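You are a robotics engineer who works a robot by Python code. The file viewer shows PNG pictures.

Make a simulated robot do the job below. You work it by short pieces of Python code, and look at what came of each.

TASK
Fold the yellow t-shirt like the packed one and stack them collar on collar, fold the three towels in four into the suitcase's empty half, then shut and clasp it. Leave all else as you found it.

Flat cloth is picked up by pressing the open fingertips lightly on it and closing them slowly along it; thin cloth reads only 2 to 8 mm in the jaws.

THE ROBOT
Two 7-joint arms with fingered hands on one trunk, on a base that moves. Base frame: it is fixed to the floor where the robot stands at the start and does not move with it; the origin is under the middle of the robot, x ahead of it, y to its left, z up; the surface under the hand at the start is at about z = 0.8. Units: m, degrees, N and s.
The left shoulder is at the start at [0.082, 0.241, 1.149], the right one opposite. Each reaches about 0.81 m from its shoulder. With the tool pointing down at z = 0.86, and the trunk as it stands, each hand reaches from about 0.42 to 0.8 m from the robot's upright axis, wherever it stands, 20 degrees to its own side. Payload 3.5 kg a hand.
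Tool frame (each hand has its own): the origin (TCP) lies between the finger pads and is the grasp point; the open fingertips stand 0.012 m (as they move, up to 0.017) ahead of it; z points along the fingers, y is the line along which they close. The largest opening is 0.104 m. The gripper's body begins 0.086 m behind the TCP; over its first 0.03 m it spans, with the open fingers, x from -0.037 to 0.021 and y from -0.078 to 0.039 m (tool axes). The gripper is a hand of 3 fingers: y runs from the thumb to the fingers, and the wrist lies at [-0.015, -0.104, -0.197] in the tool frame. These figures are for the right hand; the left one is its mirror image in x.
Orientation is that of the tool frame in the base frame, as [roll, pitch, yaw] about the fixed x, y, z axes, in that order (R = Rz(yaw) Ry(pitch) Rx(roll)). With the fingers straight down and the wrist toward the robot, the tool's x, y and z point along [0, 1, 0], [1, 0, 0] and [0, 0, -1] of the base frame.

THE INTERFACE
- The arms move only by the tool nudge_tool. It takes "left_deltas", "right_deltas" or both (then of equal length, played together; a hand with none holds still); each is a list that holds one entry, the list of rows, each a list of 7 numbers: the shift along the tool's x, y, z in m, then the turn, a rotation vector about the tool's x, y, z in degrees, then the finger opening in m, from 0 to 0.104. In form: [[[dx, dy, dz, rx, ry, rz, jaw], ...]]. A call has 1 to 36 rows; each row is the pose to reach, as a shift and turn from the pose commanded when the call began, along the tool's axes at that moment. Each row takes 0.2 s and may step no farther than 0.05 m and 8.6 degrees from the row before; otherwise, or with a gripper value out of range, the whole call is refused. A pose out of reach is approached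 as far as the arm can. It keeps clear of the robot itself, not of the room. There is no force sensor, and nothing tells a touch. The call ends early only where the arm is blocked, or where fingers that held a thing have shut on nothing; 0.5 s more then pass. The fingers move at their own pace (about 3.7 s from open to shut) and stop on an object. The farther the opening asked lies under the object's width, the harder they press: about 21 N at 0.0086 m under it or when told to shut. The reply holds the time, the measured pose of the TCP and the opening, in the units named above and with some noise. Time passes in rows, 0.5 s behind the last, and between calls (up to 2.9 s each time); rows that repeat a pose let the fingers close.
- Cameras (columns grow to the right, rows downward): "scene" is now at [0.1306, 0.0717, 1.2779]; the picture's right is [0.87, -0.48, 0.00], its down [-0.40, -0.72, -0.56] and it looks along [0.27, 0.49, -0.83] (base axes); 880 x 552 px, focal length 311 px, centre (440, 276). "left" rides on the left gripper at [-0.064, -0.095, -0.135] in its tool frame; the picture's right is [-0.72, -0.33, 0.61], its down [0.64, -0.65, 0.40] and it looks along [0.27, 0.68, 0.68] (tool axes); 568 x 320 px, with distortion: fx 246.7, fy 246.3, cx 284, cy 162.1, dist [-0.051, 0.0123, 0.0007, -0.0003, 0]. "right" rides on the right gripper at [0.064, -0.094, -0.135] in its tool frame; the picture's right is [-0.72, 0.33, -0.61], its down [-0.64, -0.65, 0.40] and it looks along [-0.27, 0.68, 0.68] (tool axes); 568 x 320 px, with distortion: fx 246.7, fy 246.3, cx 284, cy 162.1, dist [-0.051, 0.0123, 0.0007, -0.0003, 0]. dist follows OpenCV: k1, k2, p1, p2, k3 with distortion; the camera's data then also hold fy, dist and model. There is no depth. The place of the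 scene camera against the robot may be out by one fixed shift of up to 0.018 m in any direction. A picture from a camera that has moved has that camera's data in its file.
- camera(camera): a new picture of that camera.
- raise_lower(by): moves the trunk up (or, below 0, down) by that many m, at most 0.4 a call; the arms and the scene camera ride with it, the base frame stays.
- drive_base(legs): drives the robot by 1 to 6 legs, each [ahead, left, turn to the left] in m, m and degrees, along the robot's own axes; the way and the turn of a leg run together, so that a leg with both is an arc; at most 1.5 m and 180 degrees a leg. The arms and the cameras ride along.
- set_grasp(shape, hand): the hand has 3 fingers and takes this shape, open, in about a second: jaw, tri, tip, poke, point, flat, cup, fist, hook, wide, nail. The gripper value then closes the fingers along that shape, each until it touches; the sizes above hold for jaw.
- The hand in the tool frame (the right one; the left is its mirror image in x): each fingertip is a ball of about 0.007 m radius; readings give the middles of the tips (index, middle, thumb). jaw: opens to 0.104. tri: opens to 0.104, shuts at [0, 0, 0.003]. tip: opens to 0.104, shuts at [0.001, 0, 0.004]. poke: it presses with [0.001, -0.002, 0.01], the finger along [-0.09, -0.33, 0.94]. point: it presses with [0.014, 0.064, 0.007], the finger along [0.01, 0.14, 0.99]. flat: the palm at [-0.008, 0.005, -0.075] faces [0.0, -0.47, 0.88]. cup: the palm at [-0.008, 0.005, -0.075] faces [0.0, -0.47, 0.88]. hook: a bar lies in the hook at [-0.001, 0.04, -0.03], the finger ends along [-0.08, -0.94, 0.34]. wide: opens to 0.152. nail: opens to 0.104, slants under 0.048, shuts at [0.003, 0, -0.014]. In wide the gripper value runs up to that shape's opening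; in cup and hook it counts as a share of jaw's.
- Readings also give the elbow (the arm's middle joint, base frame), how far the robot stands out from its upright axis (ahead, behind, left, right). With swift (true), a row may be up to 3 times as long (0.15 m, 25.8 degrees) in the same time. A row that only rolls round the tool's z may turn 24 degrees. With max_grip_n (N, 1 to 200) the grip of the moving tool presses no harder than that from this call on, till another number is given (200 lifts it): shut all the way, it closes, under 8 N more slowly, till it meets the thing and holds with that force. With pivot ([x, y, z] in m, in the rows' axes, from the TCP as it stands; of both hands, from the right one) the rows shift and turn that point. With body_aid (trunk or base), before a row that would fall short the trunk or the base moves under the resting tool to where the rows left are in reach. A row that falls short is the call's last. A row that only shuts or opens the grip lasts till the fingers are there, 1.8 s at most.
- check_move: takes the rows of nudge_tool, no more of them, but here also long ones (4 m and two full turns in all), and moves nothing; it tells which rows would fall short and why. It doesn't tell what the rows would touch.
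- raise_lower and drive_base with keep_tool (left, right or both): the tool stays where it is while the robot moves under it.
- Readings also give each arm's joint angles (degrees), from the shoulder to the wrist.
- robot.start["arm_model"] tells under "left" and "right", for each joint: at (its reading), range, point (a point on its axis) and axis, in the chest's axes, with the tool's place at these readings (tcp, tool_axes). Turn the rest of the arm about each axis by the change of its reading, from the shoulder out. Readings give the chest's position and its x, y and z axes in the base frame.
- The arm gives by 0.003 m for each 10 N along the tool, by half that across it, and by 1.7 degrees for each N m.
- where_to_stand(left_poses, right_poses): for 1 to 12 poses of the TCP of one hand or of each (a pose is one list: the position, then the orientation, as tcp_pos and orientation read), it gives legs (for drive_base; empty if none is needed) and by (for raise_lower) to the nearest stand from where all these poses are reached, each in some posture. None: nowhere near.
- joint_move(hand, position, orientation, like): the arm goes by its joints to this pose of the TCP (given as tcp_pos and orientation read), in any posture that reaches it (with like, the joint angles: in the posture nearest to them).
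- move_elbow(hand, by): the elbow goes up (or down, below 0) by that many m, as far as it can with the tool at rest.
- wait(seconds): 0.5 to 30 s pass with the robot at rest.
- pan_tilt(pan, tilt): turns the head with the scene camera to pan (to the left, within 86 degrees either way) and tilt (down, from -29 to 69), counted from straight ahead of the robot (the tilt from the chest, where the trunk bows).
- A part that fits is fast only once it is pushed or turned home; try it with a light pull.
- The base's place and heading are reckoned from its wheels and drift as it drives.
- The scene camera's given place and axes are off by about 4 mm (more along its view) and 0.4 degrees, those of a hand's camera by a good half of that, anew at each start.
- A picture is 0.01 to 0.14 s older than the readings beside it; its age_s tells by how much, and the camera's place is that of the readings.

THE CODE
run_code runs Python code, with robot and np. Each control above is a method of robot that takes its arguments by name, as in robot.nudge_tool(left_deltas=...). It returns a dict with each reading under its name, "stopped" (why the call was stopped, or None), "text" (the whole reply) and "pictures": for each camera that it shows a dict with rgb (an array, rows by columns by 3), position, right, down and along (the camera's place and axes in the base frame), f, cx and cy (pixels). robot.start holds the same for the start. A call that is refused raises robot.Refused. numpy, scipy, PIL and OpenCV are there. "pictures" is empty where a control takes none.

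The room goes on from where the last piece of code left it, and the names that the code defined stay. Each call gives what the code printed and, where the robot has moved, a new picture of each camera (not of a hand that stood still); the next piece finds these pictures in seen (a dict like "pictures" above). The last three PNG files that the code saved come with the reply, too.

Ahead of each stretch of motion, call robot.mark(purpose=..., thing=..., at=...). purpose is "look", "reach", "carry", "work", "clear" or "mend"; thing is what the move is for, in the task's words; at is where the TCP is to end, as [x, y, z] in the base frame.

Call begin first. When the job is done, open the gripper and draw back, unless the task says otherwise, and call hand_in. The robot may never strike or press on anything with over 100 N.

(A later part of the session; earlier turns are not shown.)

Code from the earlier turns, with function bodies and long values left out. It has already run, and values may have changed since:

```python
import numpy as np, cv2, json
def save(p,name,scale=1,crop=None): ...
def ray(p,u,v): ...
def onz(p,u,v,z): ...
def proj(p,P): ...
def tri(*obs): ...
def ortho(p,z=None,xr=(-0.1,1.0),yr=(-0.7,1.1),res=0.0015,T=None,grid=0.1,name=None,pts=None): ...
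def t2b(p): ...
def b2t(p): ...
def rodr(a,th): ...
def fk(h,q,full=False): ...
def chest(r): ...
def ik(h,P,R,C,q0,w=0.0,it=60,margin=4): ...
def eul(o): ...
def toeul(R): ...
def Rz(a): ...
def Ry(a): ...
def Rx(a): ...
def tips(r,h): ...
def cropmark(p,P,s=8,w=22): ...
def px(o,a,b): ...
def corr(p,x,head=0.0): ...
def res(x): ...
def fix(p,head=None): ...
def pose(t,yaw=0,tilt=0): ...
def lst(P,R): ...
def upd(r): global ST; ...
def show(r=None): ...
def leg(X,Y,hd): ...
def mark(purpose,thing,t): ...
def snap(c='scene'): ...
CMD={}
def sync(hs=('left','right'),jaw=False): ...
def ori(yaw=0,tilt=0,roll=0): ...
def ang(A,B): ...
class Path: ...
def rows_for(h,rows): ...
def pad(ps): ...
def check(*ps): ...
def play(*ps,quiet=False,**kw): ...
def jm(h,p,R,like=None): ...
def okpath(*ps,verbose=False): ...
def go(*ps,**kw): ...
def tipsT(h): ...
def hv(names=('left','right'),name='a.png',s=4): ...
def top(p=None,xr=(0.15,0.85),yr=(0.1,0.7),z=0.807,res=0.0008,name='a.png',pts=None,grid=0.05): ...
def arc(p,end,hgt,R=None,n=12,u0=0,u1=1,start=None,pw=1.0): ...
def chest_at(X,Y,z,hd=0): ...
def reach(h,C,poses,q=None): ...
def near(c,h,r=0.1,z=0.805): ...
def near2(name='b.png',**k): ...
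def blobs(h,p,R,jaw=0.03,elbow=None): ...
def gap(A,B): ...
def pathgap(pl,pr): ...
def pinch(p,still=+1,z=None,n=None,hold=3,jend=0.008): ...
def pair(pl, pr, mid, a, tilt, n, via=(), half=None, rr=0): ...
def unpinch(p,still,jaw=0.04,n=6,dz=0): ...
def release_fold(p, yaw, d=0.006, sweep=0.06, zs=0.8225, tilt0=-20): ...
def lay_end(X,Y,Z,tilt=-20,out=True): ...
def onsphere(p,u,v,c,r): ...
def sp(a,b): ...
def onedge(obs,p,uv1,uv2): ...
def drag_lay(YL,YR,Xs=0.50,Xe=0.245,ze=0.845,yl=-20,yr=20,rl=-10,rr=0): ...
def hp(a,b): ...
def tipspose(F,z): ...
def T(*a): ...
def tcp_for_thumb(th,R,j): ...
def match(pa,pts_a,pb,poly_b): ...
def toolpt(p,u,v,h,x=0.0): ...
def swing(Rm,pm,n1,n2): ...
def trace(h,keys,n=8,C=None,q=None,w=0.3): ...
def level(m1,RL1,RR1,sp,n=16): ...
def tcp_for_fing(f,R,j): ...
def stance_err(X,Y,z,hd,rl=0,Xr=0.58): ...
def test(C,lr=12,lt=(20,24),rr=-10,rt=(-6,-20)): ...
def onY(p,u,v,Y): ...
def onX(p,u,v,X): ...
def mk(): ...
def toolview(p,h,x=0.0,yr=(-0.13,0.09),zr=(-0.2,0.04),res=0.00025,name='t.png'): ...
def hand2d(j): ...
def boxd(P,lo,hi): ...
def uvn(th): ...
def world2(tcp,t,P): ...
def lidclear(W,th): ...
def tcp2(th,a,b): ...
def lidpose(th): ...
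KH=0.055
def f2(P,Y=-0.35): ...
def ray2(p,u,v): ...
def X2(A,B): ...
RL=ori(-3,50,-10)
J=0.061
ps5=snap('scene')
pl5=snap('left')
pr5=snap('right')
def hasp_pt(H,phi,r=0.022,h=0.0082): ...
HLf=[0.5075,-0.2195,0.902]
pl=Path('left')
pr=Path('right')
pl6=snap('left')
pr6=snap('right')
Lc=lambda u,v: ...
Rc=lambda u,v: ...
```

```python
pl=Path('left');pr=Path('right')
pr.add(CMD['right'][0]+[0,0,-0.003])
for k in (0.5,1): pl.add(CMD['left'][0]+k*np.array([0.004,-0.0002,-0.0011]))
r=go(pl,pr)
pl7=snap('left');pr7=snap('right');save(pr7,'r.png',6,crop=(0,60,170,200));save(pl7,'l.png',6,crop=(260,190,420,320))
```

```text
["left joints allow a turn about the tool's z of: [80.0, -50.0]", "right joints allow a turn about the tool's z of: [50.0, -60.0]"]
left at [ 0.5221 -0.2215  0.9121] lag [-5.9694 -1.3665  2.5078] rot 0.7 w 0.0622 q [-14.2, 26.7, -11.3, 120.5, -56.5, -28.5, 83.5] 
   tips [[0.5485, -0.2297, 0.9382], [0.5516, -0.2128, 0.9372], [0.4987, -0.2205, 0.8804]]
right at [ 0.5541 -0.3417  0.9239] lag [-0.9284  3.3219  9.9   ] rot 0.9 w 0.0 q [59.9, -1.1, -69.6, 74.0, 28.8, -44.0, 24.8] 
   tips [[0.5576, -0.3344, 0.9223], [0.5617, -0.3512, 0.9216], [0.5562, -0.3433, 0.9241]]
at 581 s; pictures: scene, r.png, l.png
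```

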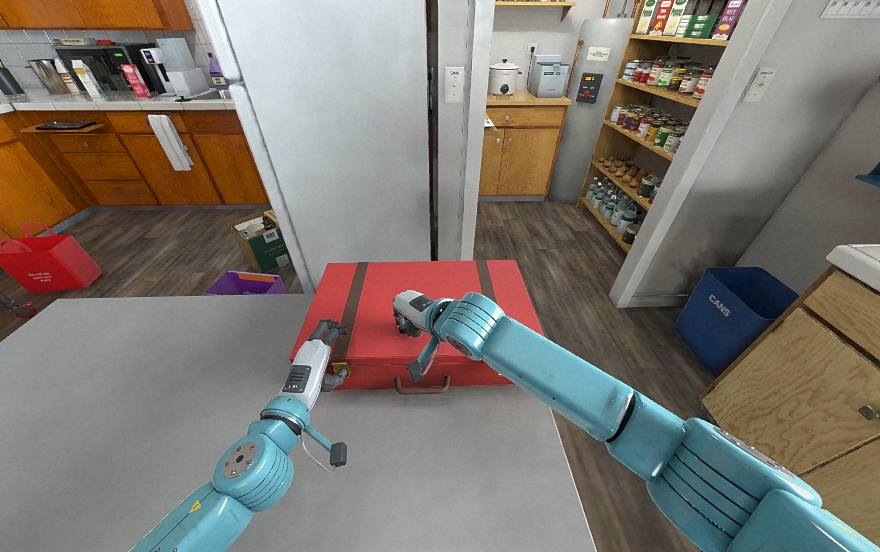

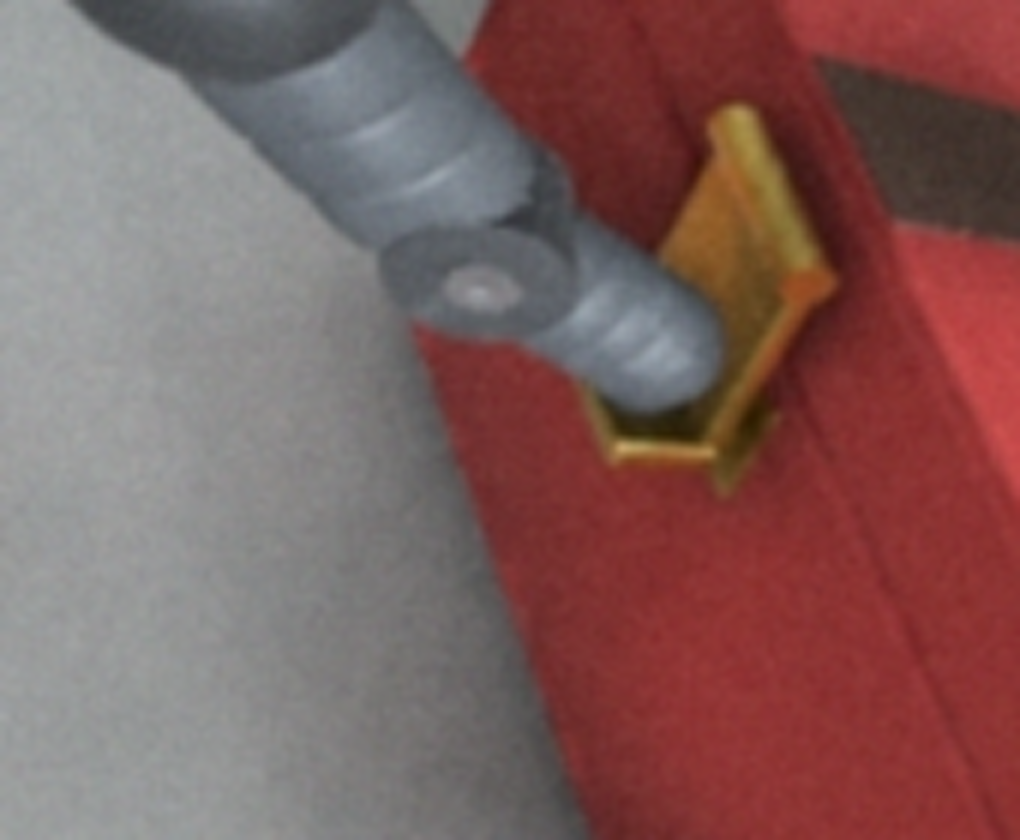

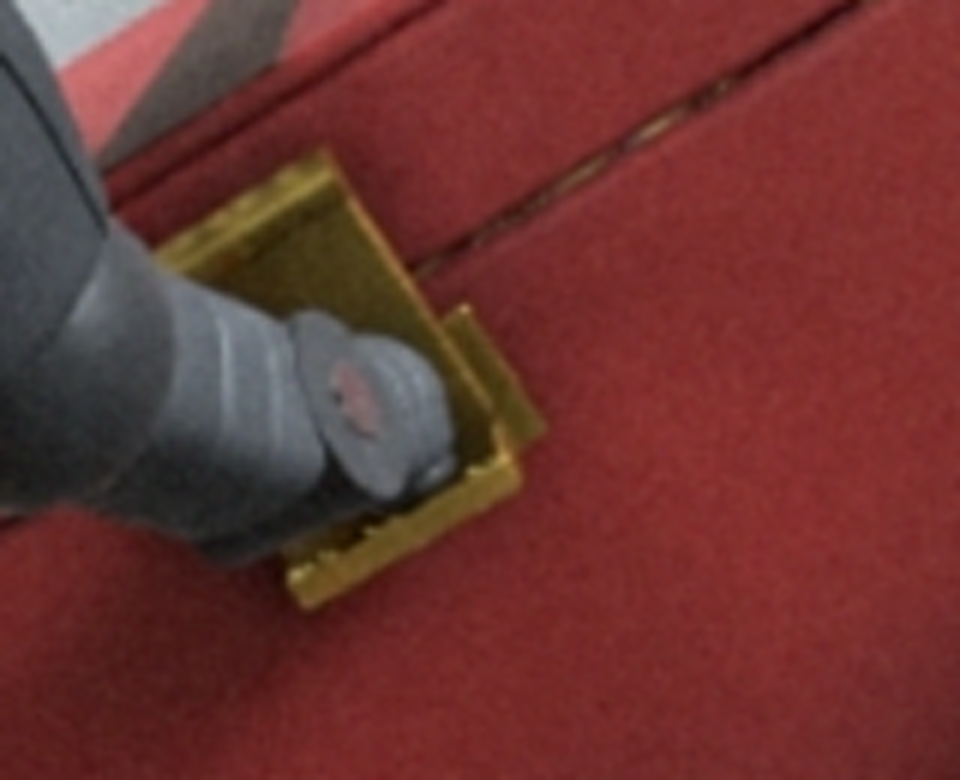

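```python
pl=Path('left')
pl.add(CMD['left'][0]+np.array([0.0035,-0.0002,-0.001]))
r=go(pl)
pl8=snap('left');pr8=snap('right')
a=[cv2.resize(p['rgb'][65:155,85:155],None,fx=7,fy=7,interpolation=cv2.INTER_CUBIC) for p in (pr6,pr7,pr8)]
im=np.hstack(a).copy()
for k in range(3):
    for x in range(0,490,70): cv2.line(im,(k*490+x,0),(k*490+x,630),(255,255,255),1)
save(im,'r.png')
```

```text
["left joints allow a turn about the tool's z of: [80.0, -50.0]"]
left at [ 0.5231 -0.2212  0.9119] lag [-8.4589 -0.8364  3.3078] rot 1.1 w 0.0614 q [-13.8, 27.4, -11.5, 120.5, -55.0, -28.9, 82.9] 
   tips [[0.5497, -0.2294, 0.9378], [0.5528, -0.2126, 0.9368], [0.4987, -0.2215, 0.8792]]
at 582 s; pictures: scene, r.png
```

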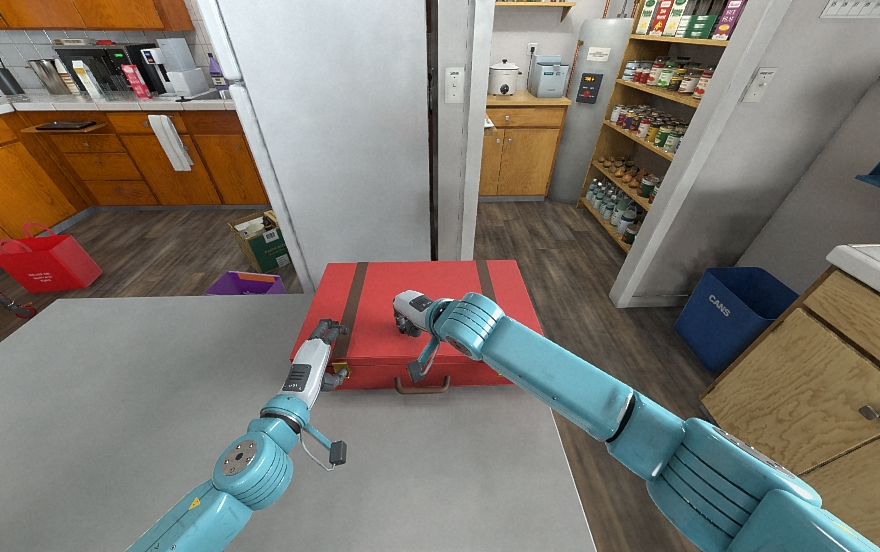

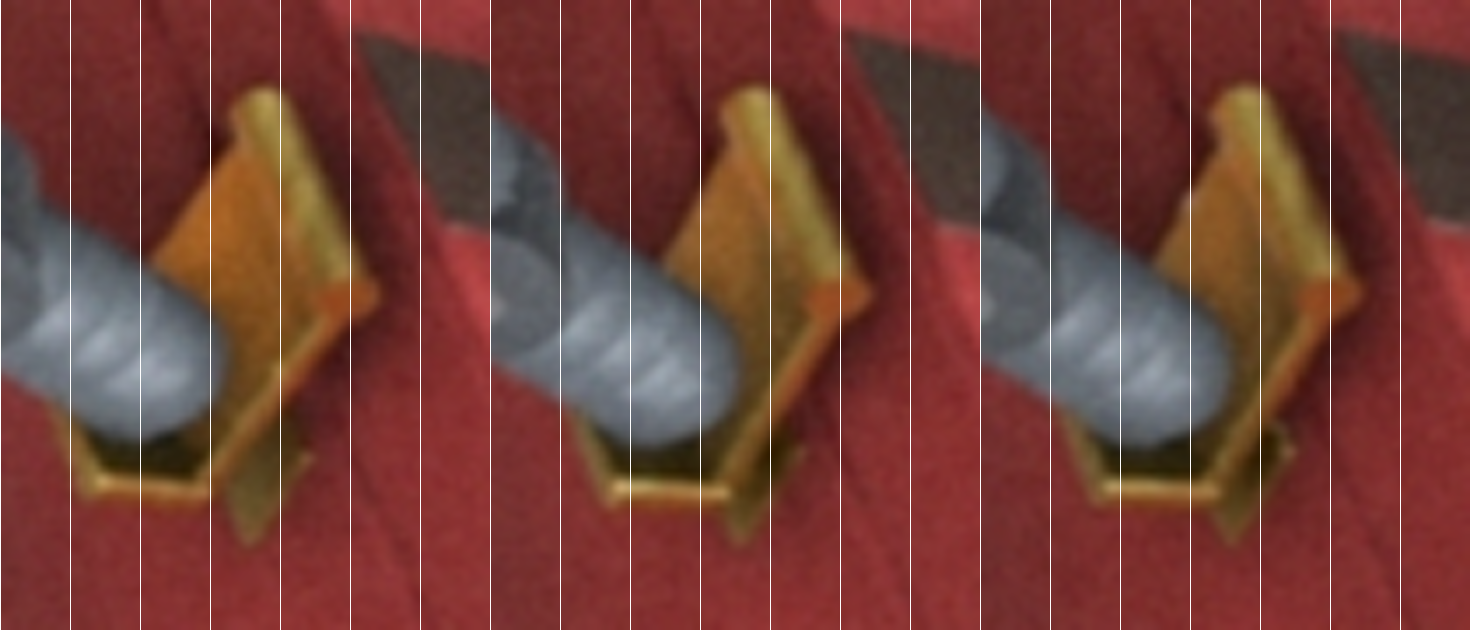

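```python
pl=Path('left')
pl.add(tcp_for_thumb([0.497,-0.2195,0.881],RL,J)).add(tcp_for_thumb([0.486,-0.219,0.886],RL,J)).add(tcp_for_thumb([0.481,-0.219,0.90],RL,J)).add(tcp_for_thumb([0.482,-0.219,0.92],RL,J))
mark('clear','left clasp of the suitcase',pl.last[0])
r=go(pl)
pl9=snap('left');pr9=snap('right')
a=[cv2.resize(p['rgb'][65:155,85:155],None,fx=7,fy=7,interpolation=cv2.INTER_CUBIC) for p in (pr6,pr8,pr9)]
im=np.hstack(a).copy()
for k in range(3):
    for x in range(0,490,70): cv2.line(im,(k*490+x,0),(k*490+x,630),(255,255,255),1)
save(im,'r.png')
```

```text
["left joints allow a turn about the tool's z of: [80.0, -50.0]"]
left at [ 0.5036 -0.2198  0.9513] lag [-0.8946 -0.0743  0.6078] rot 0.3 w 0.0605 q [-17.1, 31.0, -11.5, 130.4, -50.8, -35.1, 78.5] 
   tips [[0.5298, -0.228, 0.9777], [0.5328, -0.2111, 0.9768], [0.4808, -0.2193, 0.9202]]
at 584 s; pictures: scene, left, r.png
```

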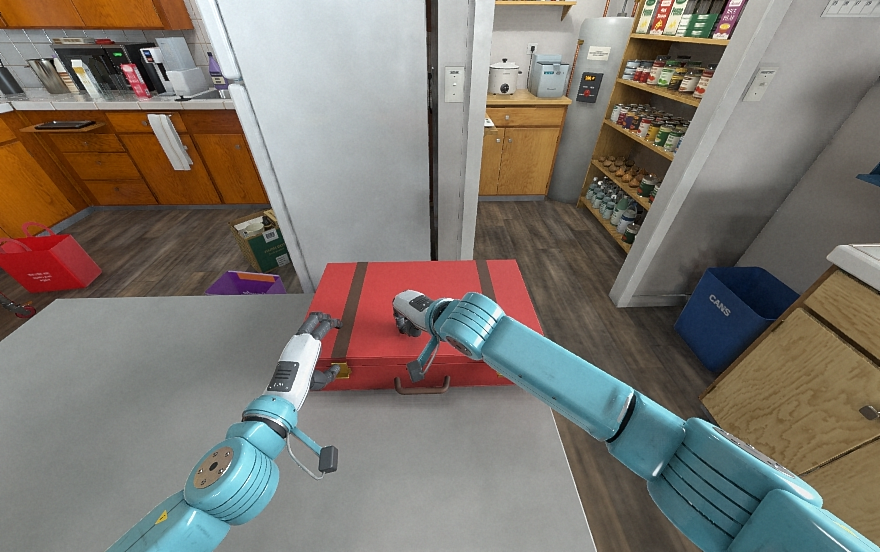

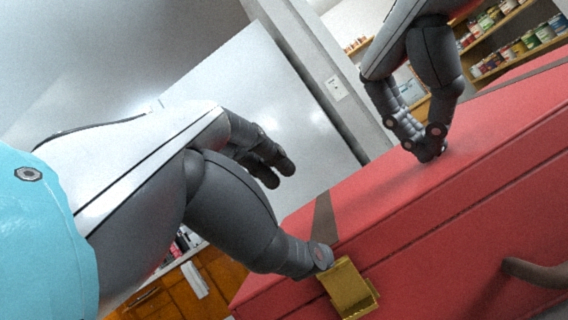

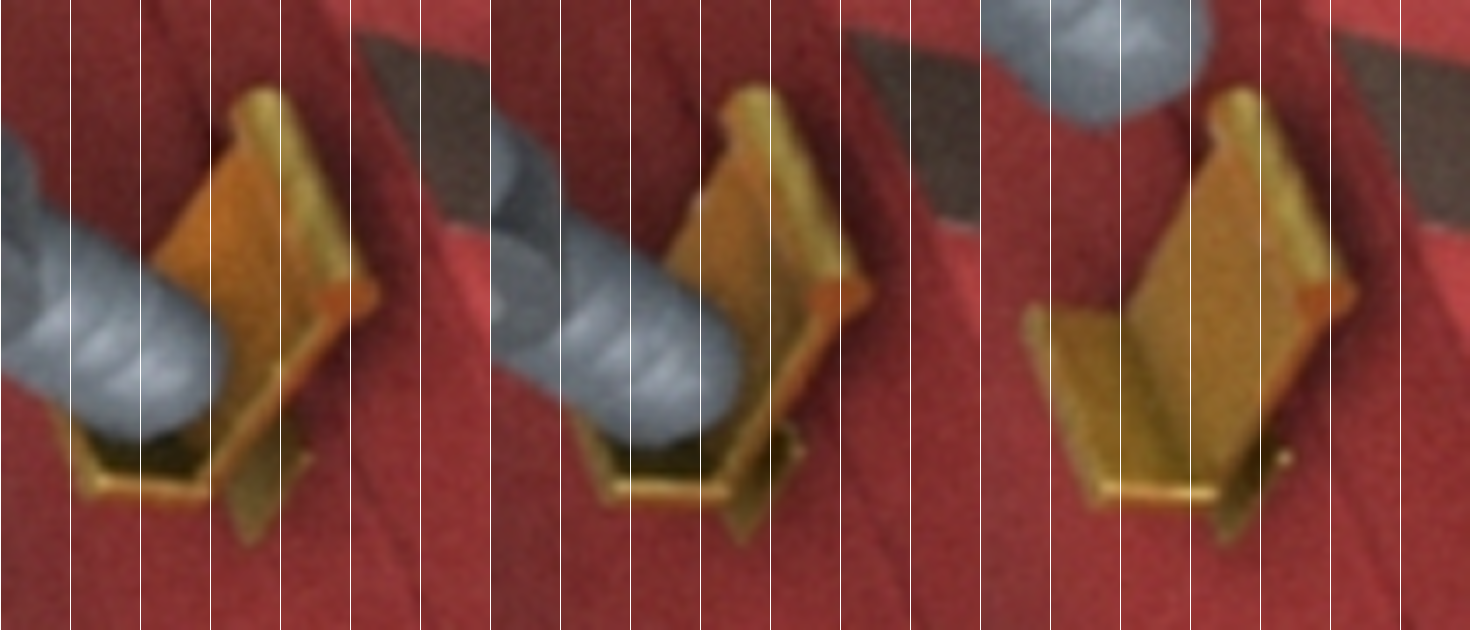

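```python
RR=ori(-3,50,10)
pl=Path('left');pr=Path('right')
pr.add([0.555,-0.345,0.93])
pr.to(tcp_for_thumb([0.470,-0.52,0.922],RR,J),RR,J,n=11,via=[[0.548,-0.37,0.965],[0.515,-0.46,0.975]])
pl.hold(2).to([0.545,-0.392,0.95],ori(-38,18,0),0.0,n=11,via=[[0.52,-0.27,0.975],[0.535,-0.34,0.972]])
print(pathgap(pl,pr))
print([round(min(b2t(t2b(x[0])+x[1]@np.array([0,s*(x[2]/2+0.0075),0.003]))[2] for s in(1,-1)),3) for x in pr.rows])
print([round(min(b2t(t2b(x[0])+x[1]@np.array([0,s*(x[2]/2+0.0075),0.003]))[2] for s in(1,-1)),3) for x in pl.rows])
mark('reach','right clasp of the suitcase',pr.last[0])
r=go(pl,pr)
ps5=snap('scene');pl5=snap('left');save(pl5,'l.png',2);pr5=snap('right');save(pr5,'r.png',2)
```

```text
(0.071, 5)
[np.float64(0.925), np.float64(0.936), np.float64(0.949), np.float64(0.956), np.float64(0.958), np.float64(0.958), np.float64(0.958), np.float64(0.955), np.float64(0.949), np.float64(0.94), np.float64(0.93), np.float64(0.922), np.float64(0.922)]
[np.float64(0.92), np.float64(0.92), np.float64(0.929), np.float64(0.94), np.float64(0.95), np.float64(0.955), np.float64(0.958), np.float64(0.96), np.float64(0.961), np.float64(0.959), np.float64(0.955), np.float64(0.949), np.float64(0.945)]
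["left joints allow a turn about the tool's z of: [210.0, -100.0]", "right joints allow a turn about the tool's z of: [30.0, -320.0]"]
left at [ 0.5455 -0.3924  0.9512] lag [ 0.4926 -0.3772  1.2   ] rot 0.6 w 0.0 q [39.4, 34.0, -43.6, 114.1, 20.9, -62.9, 34.0] 
   tips [[0.5466, -0.4011, 0.9494], [0.5553, -0.385, 0.9491], [0.5426, -0.3899, 0.9474]]
right at [ 0.4927 -0.5212  0.9534] lag [0.2326 0.4121 0.7078] rot 0.3 w 0.0597 q [17.5, 17.9, -42.6, 110.0, -35.7, -31.0, 61.0] 
   tips [[0.519, -0.5161, 0.9803], [0.5207, -0.5328, 0.9778], [0.4705, -0.5185, 0.922]]
at 588 s; pictures: scene, right, left, l.png, r.png
```

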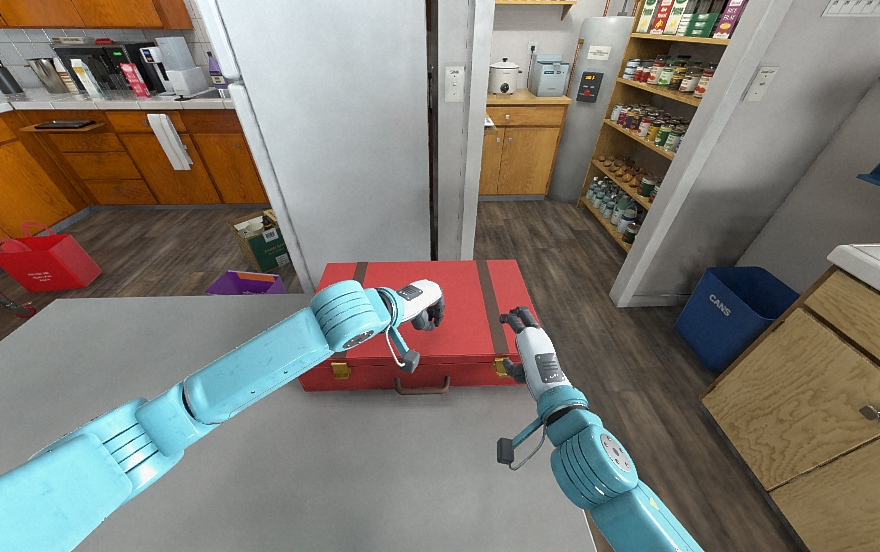

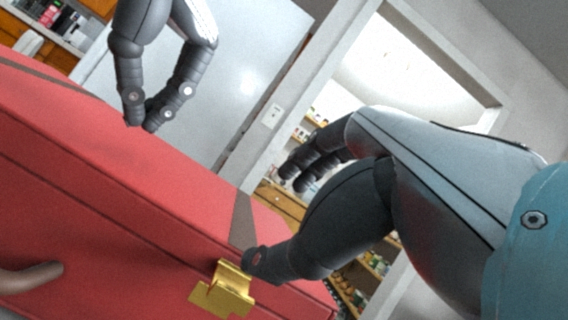

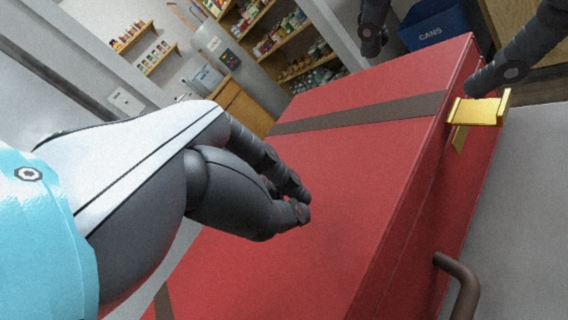

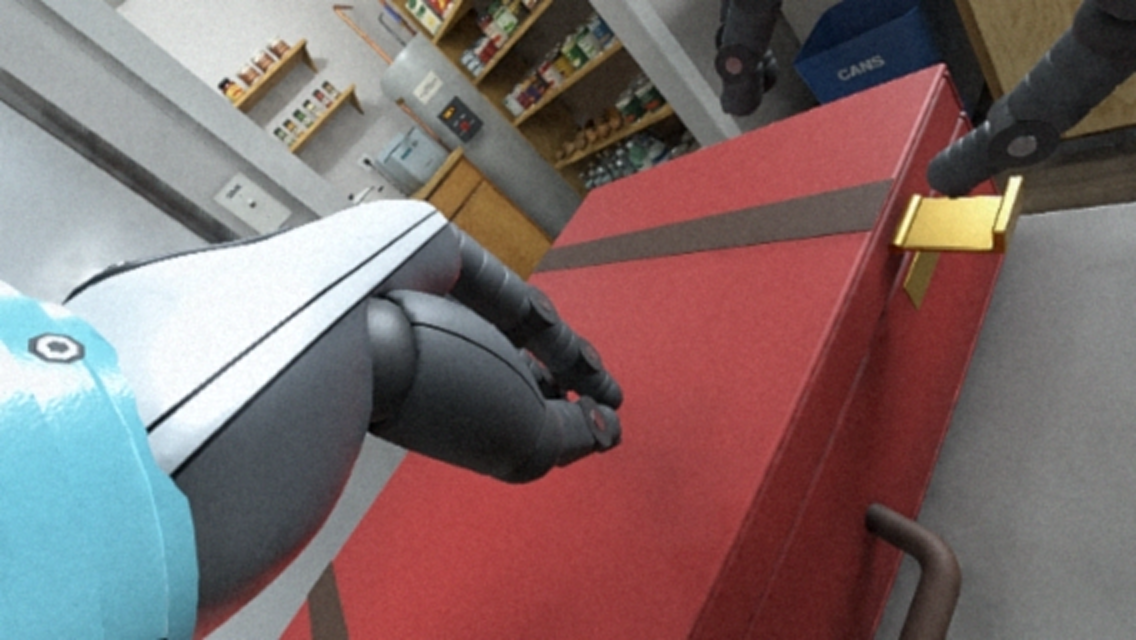

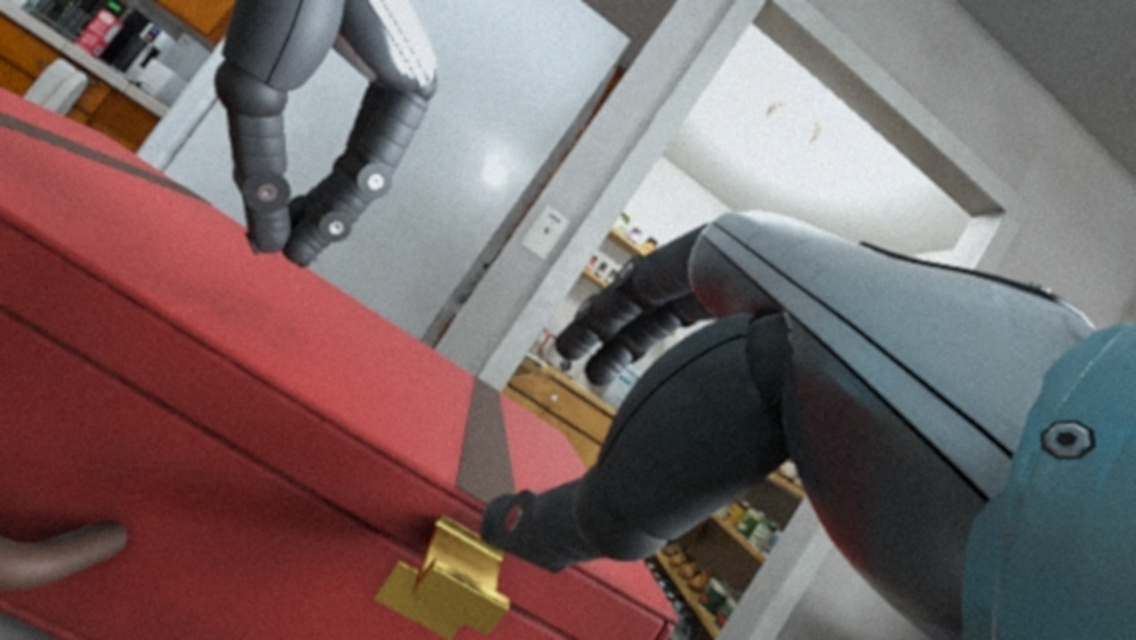

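```python
print('barrel L end',T((pl5,448.3,122.5),(pr5,219.5,261)),'barrel R end',T((pl5,458.5,98),(pr5,250.5,277.5)))
print('tab top R',T((pl5,510.5,89),(pr5,254,303)))
print('plate top L',T((pl5,452,143),(pr5,199.5,280)),'plate bot L',T((pl5,459,153.5),(pr5,187.5,299.5)))
print('lid FR top',T((pl5,472.5,31.5),(pr5,337,311)))
```

```text
barrel L end (array([ 0.4903, -0.5077,  0.9031]), ([0.001009866854252531, 0.00100986685425259],)) barrel R end (array([ 0.4881, -0.5319,  0.9045]), ([0.0008463607791017115, 0.0008463607791016757],))
tab top R (array([ 0.455 , -0.5298,  0.9061]), ([0.001370202845474727, 0.001370202845474658],))
plate top L (array([ 0.4937, -0.5039,  0.8834]), ([0.0012869975020172366, 0.0012869975020172852],)) plate bot L (array([ 0.4937, -0.5047,  0.8679]), ([0.000983732630964002, 0.000983732630964193],))
lid FR top (array([ 0.4898, -0.6063,  0.9132]), ([0.0001701767171853787, 0.0001701767171849857],))
at 588 s; pictures: none, as the robot has not moved
```

```python
HRt=[0.4895,-0.5205,0.903]
pl=Path('left');pr=Path('right')
pl.to([0.545,-0.392,0.926],n=3).add([0.545,-0.392,0.92]).add([0.545,-0.392,0.9145])
pr.to(tcp_for_thumb(hasp_pt(HRt,80,h=0.012),RR,J),RR,J,n=4)
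for phi in (76,64,52,40,29,19,10,3): pr.add(tcp_for_thumb(hasp_pt(HRt,phi),RR,J))
b=tcp_for_thumb(hasp_pt(HRt,0,h=0.006),RR,J)
for k in (0,0.5,1): pr.add(b+k*np.array([0.0065,-0.0003,-0.0016]))
print(pathgap(pl,pr))
mark('work','right clasp of the suitcase',pr.last[0])
r=go(pl,pr)
pl6=snap('left');pr6=snap('right');save(pl6,'l.png',6,crop=(400,60,568,200));save(pr6,'r.png',6,crop=(150,190,310,320))
```

```text
(0.095, 4)
["left joints allow a turn about the tool's z of: [210.0, -110.0]", "right joints allow a turn about the tool's z of: [20.0, -310.0]"]
left at [ 0.5444 -0.3943  0.9236] lag [-0.6465 -2.2831  9.1   ] rot 1.0 w 0.0 q [36.4, 33.3, -44.5, 111.1, 17.6, -57.9, 33.8] 
   tips [[0.5445, -0.4028, 0.9205], [0.553, -0.3863, 0.9215], [0.5456, -0.3933, 0.9226]]
right at [ 0.5081 -0.5211  0.9136] lag [-4.4046  0.9611  3.5078] rot 0.5 w 0.0622 q [16.4, 13.4, -39.9, 99.6, -43.3, -22.7, 66.2] 
   tips [[0.5345, -0.516, 0.9404], [0.5362, -0.5328, 0.9377], [0.4834, -0.52, 0.8806]]
at 591 s; pictures: scene, right, left, l.png, r.png
```

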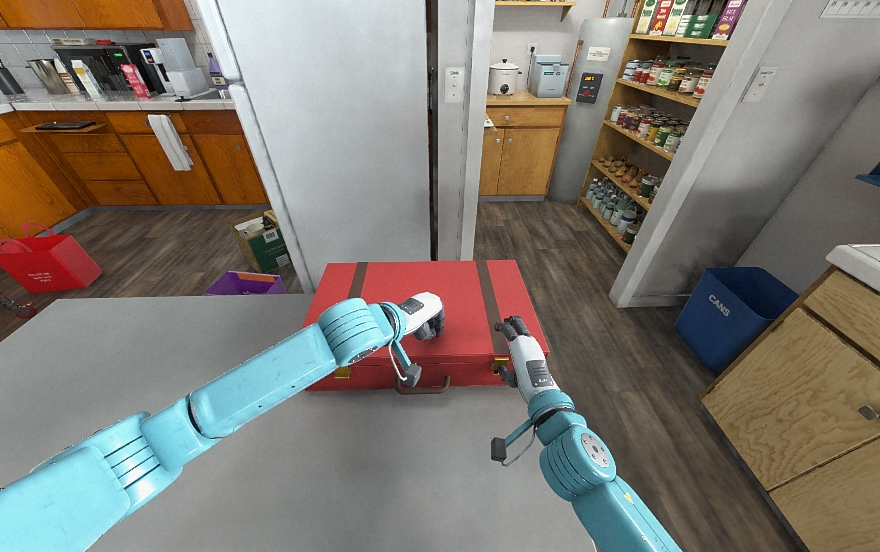

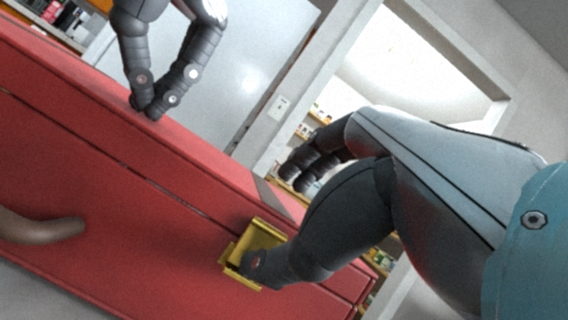

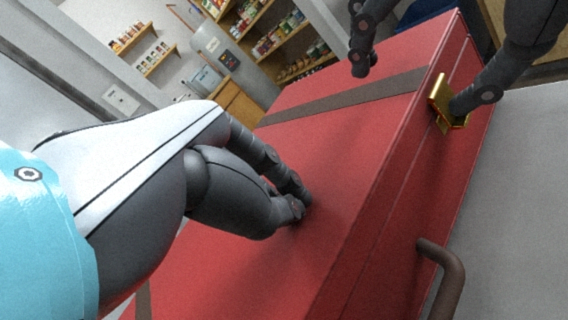

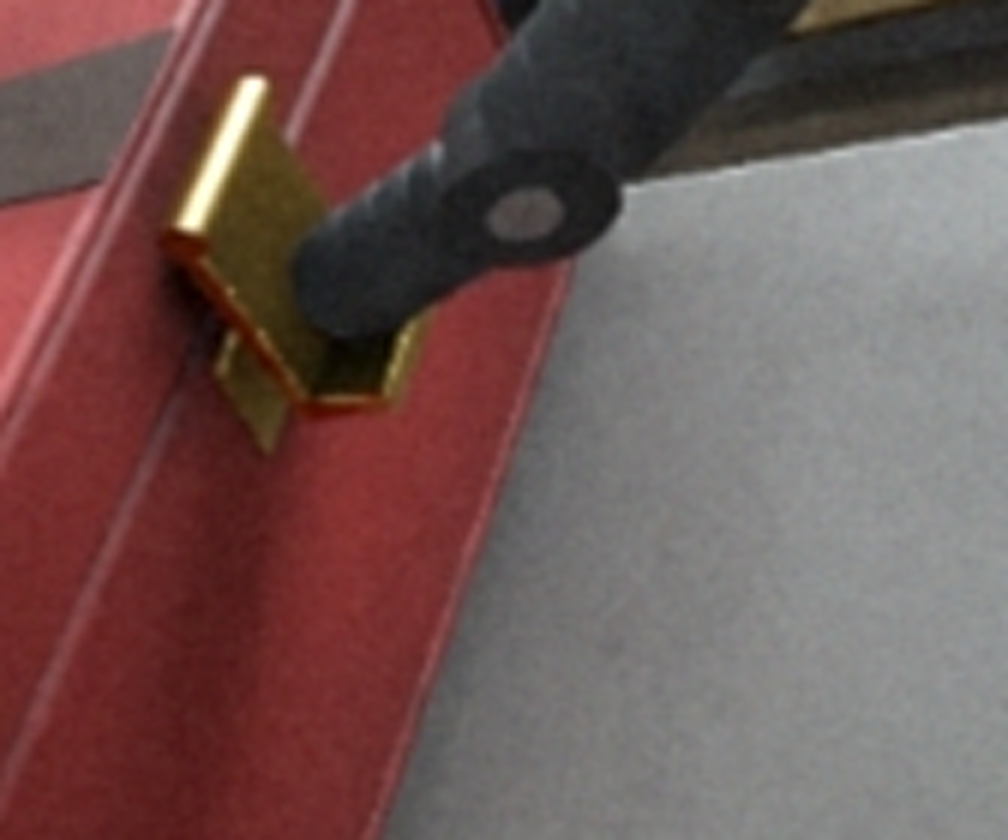

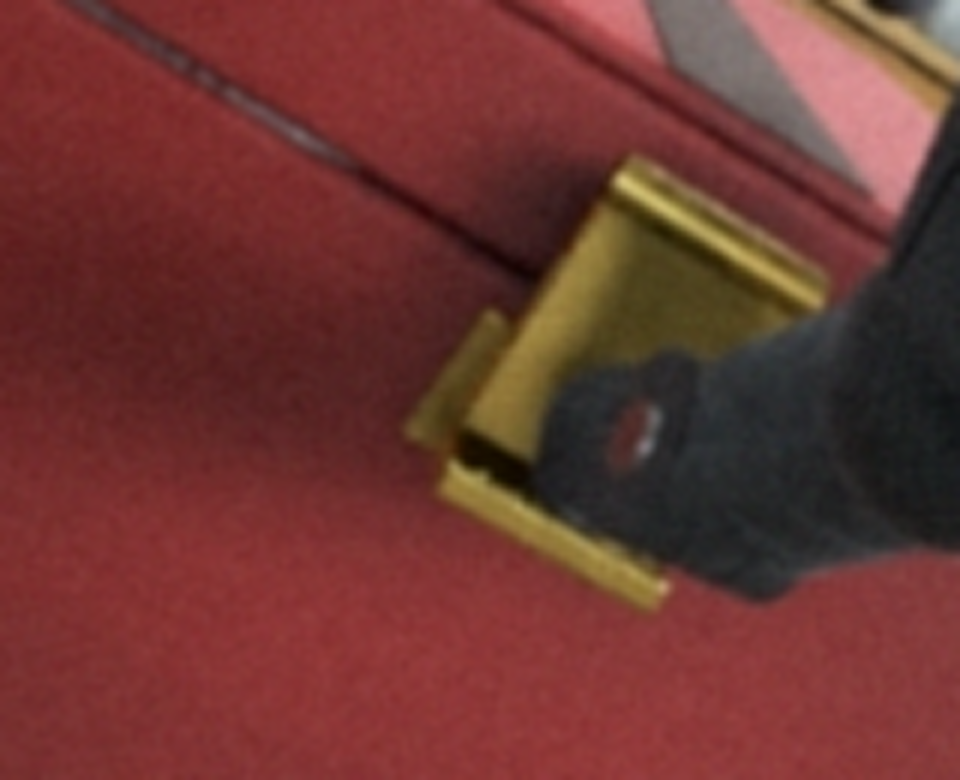

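```python
Lc=lambda u,v:(pl6,400+u/6-0.42,60+v/6-0.42);Rc=lambda u,v:(pr6,150+u/6-0.42,190+v/6-0.42)
print('barrel L end',T(Lc(183,245),Rc(622,180)),'R end',T(Lc(256,88),Rc(825,295)))
print('tab outer bottom L',T(Lc(390,410),Rc(440,492)))
print('plate top L',T(Lc(218,372),Rc(492,310)),'plate bot L',T(Lc(268,453),Rc(405,432)))
print(T((pl6,458.5,8),(pr6,378,277)))
```

```text
barrel L end (array([ 0.4912, -0.5076,  0.902 ]), ([0.0011263531044301237, 0.001126353104430255],)) R end (array([ 0.4883, -0.5324,  0.9036]), ([0.0008221180257763453, 0.0008221180257764663],))
tab outer bottom L (array([ 0.4793, -0.507 ,  0.87  ]), ([0.0010840999210537017, 0.0010840999210536707],))
plate top L (array([ 0.4941, -0.5044,  0.8828]), ([0.0009244993422855404, 0.0009244993422856478],)) plate bot L (array([ 0.4938, -0.5039,  0.8673]), ([0.0008785945169310102, 0.0008785945169309503],))
(array([ 0.4895, -0.6062,  0.9132]), ([0.0007426265198759999, 0.0007426265198759391],))
at 591 s; pictures: none, as the robot has not moved
```

```python
pr=Path('right')
for k in (0.5,1): pr.add(CMD['right'][0]+k*np.array([0.0045,-0.0002,-0.0004]))
r=go(pr)
pl7=snap('left');pr7=snap('right')
def cmp(ps,crop=(420,60,490,150),name='r.png'):
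    a=[cv2.resize(p['rgb'][crop[1]:crop[3],crop[0]:crop[2]],None,fx=7,fy=7,interpolation=cv2.INTER_CUBIC) for p in ps]
    im=np.hstack(a).copy()
    for x in range(0,im.shape[1],70): cv2.line(im,(x,0),(x,630),(255,255,255),1)
    save(im,name)
cmp([pl6,pl7])
```

```text
["right joints allow a turn about the tool's z of: [20.0, -310.0]"]
right at [ 0.5097 -0.5208  0.9127] lag [-7.2638  1.4396  3.0078] rot 0.9 w 0.0629 q [17.2, 13.7, -40.5, 99.2, -42.1, -23.3, 65.8] 
   tips [[0.5364, -0.5157, 0.9392], [0.5381, -0.5324, 0.9366], [0.4859, -0.5189, 0.881]]
at 592 s; pictures: scene, r.png
```

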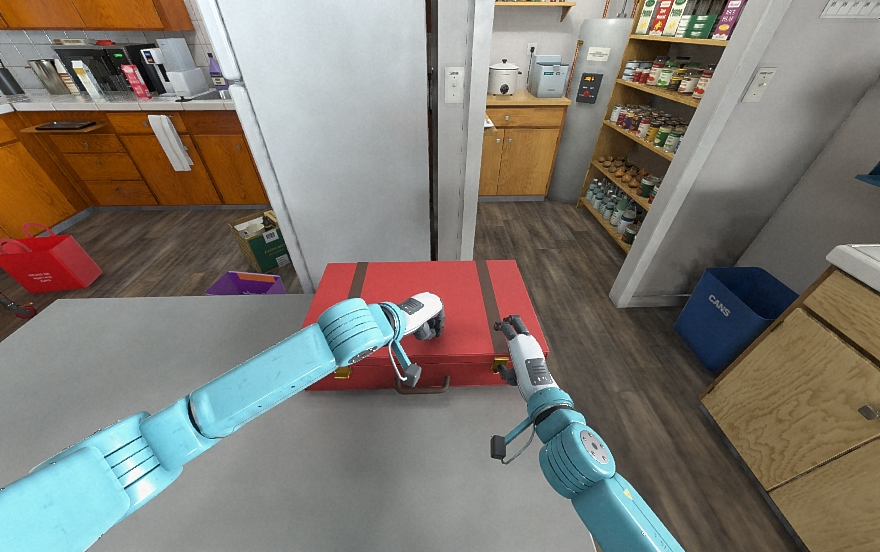

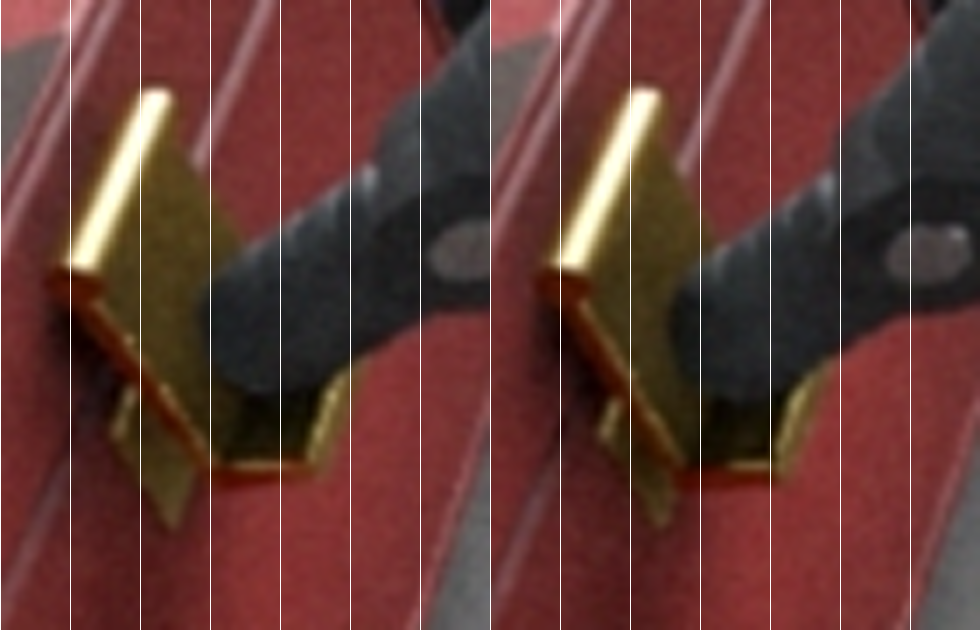

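```python
pr=Path('right');pr.add(CMD['right'][0]+np.array([0.0025,-0.0001,-0.0006]))
r=go(pr)
pl8=snap('left');pr8=snap('right');cmp([pl6,pl7,pl8])
```

```text
["right joints allow a turn about the tool's z of: [20.0, -310.0]"]
right at [ 0.5108 -0.5206  0.9126] lag [-8.7005  1.7384  3.5078] rot 1.2 w 0.0619 q [17.8, 13.9, -41.0, 99.0, -41.2, -23.8, 65.5] 
   tips [[0.5376, -0.5154, 0.9389], [0.5393, -0.5322, 0.9363], [0.4868, -0.5187, 0.8811]]
at 593 s; pictures: scene, r.png
```

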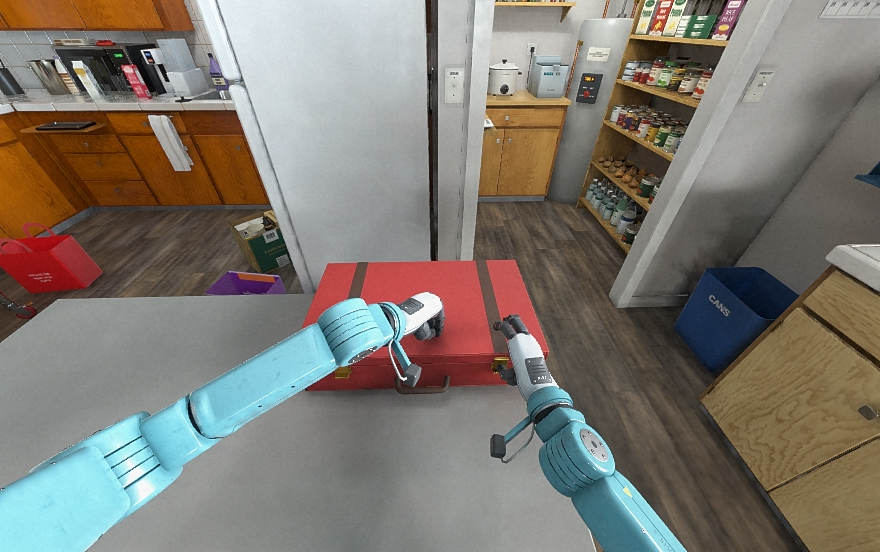

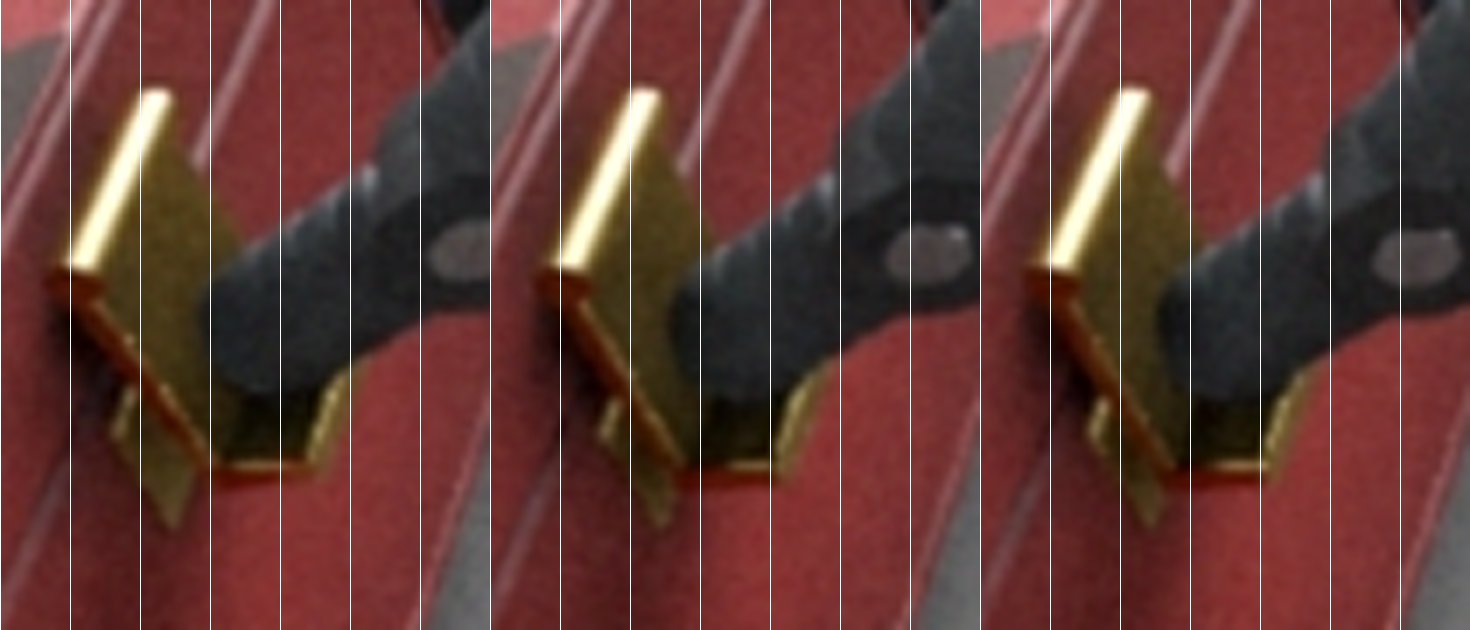

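```python
pr=Path('right');pl=Path('left')
for x,z,j in ((0.484,0.8815,0.061),(0.474,0.883,0.066),(0.467,0.876,0.072),(0.467,0.865,0.079),(0.472,0.857,0.085),(0.483,0.857,0.085)):
    pr.add(tcp_for_thumb([x,-0.52,z],RR,j),RR,j)
pl.hold(1).add([0.545,-0.392,0.925]).add([0.545,-0.392,0.935]).add([0.545,-0.392,0.94])
mark('work','right clasp of the suitcase (light pull)',tcp_for_thumb([0.483,-0.52,0.865],RR,0.085))
r=go(pl,pr)
pl9=snap('left');pr9=snap('right');save(pl9,'l.png',6,crop=(400,60,568,200));save(pr9,'r.png',4,crop=(60,130,340,320))
```

```text
["left joints allow a turn about the tool's z of: [210.0, -100.0]", "right joints allow a turn about the tool's z of: [20.0, -310.0]"]
left at [ 0.5446 -0.3921  0.9415] lag [-0.3744 -0.1161  1.5   ] rot 0.3 w 0.0 q [38.3, 33.7, -43.7, 113.3, 20.0, -61.8, 33.6] 
   tips [[0.5462, -0.4025, 0.938], [0.5541, -0.3847, 0.9389], [0.543, -0.3896, 0.9399]]
right at [ 0.5133 -0.5213  0.8977] lag [0.1451 0.72   0.8152] rot 0.3 w 0.0858 q [14.3, 10.1, -36.4, 95.7, -48.1, -17.6, 67.2] 
   tips [[0.5472, -0.5174, 0.935], [0.5489, -0.5328, 0.9325], [0.4827, -0.5186, 0.8564]]
at 595 s; pictures: scene, right, left, l.png, r.png
```

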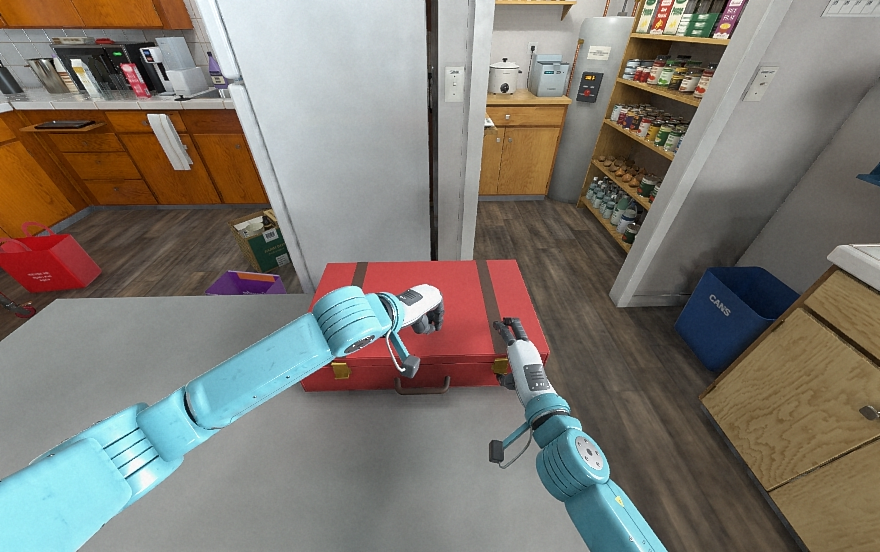

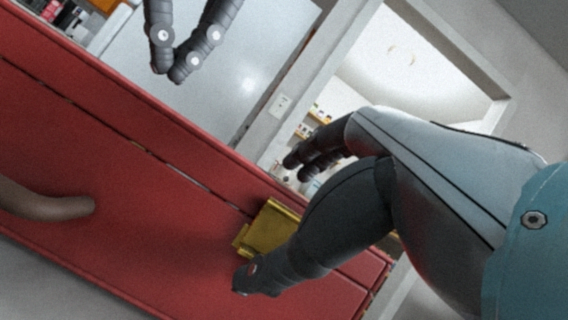

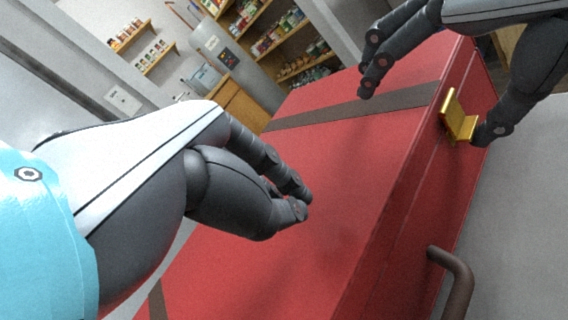

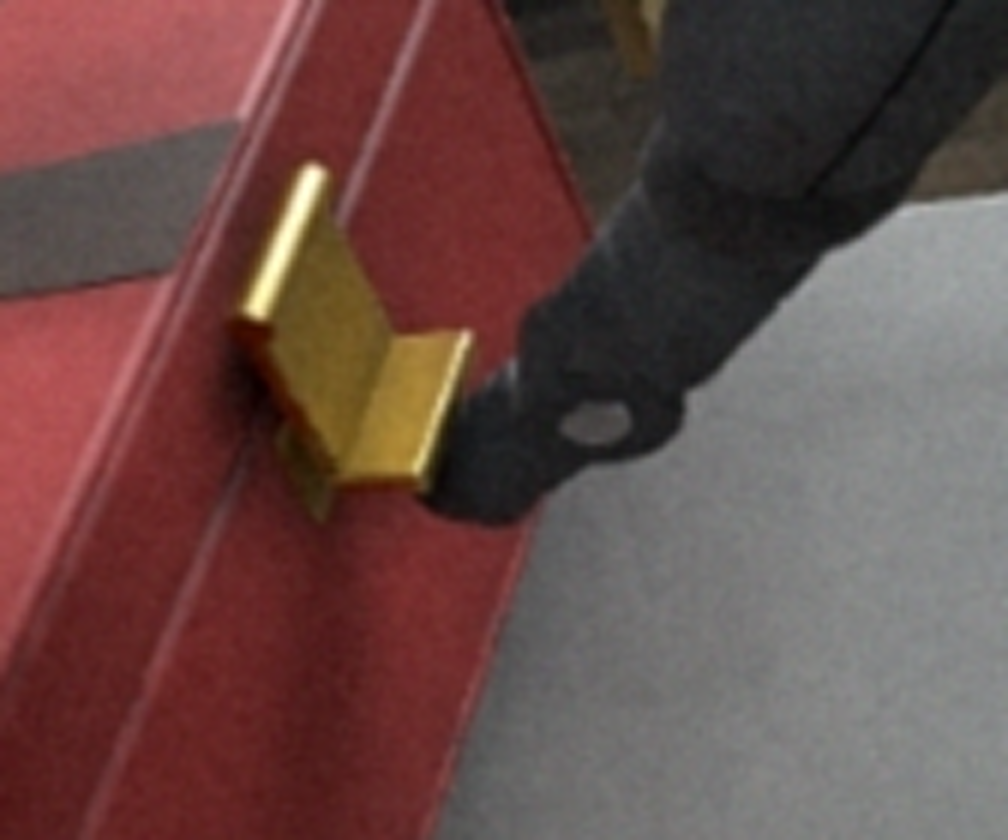

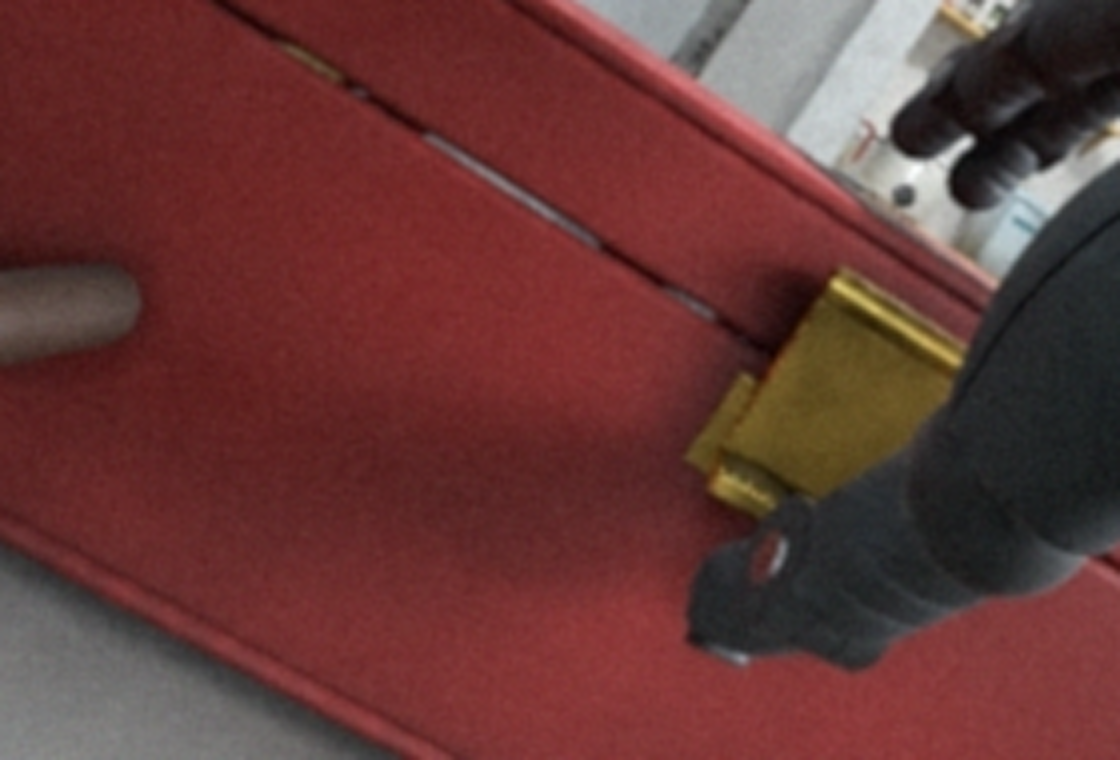

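```python
pr=Path('right')
for x,z in ((0.4865,0.860),(0.4865,0.8655)): pr.add(tcp_for_thumb([x,-0.52,z],RR,0.085),RR,0.085)
r=go(pr)
pl10=snap('left');pr10=snap('right');cmp([pl9,pl10],crop=(420,75,510,165),name='l.png');save(pr10,'r.png',4,crop=(60,130,340,320))
```

```text
["right joints allow a turn about the tool's z of: [20.0, -310.0]"]
right at [ 0.516  -0.5214  0.9052] lag [-0.663   0.659  -0.1848] rot 0.3 w 0.0867 q [16.2, 11.6, -38.5, 96.7, -46.7, -20.1, 68.0] 
   tips [[0.5499, -0.5174, 0.9425], [0.5515, -0.5328, 0.9401], [0.4845, -0.5192, 0.8629]]
at 596 s; pictures: scene, right, l.png, r.png
```

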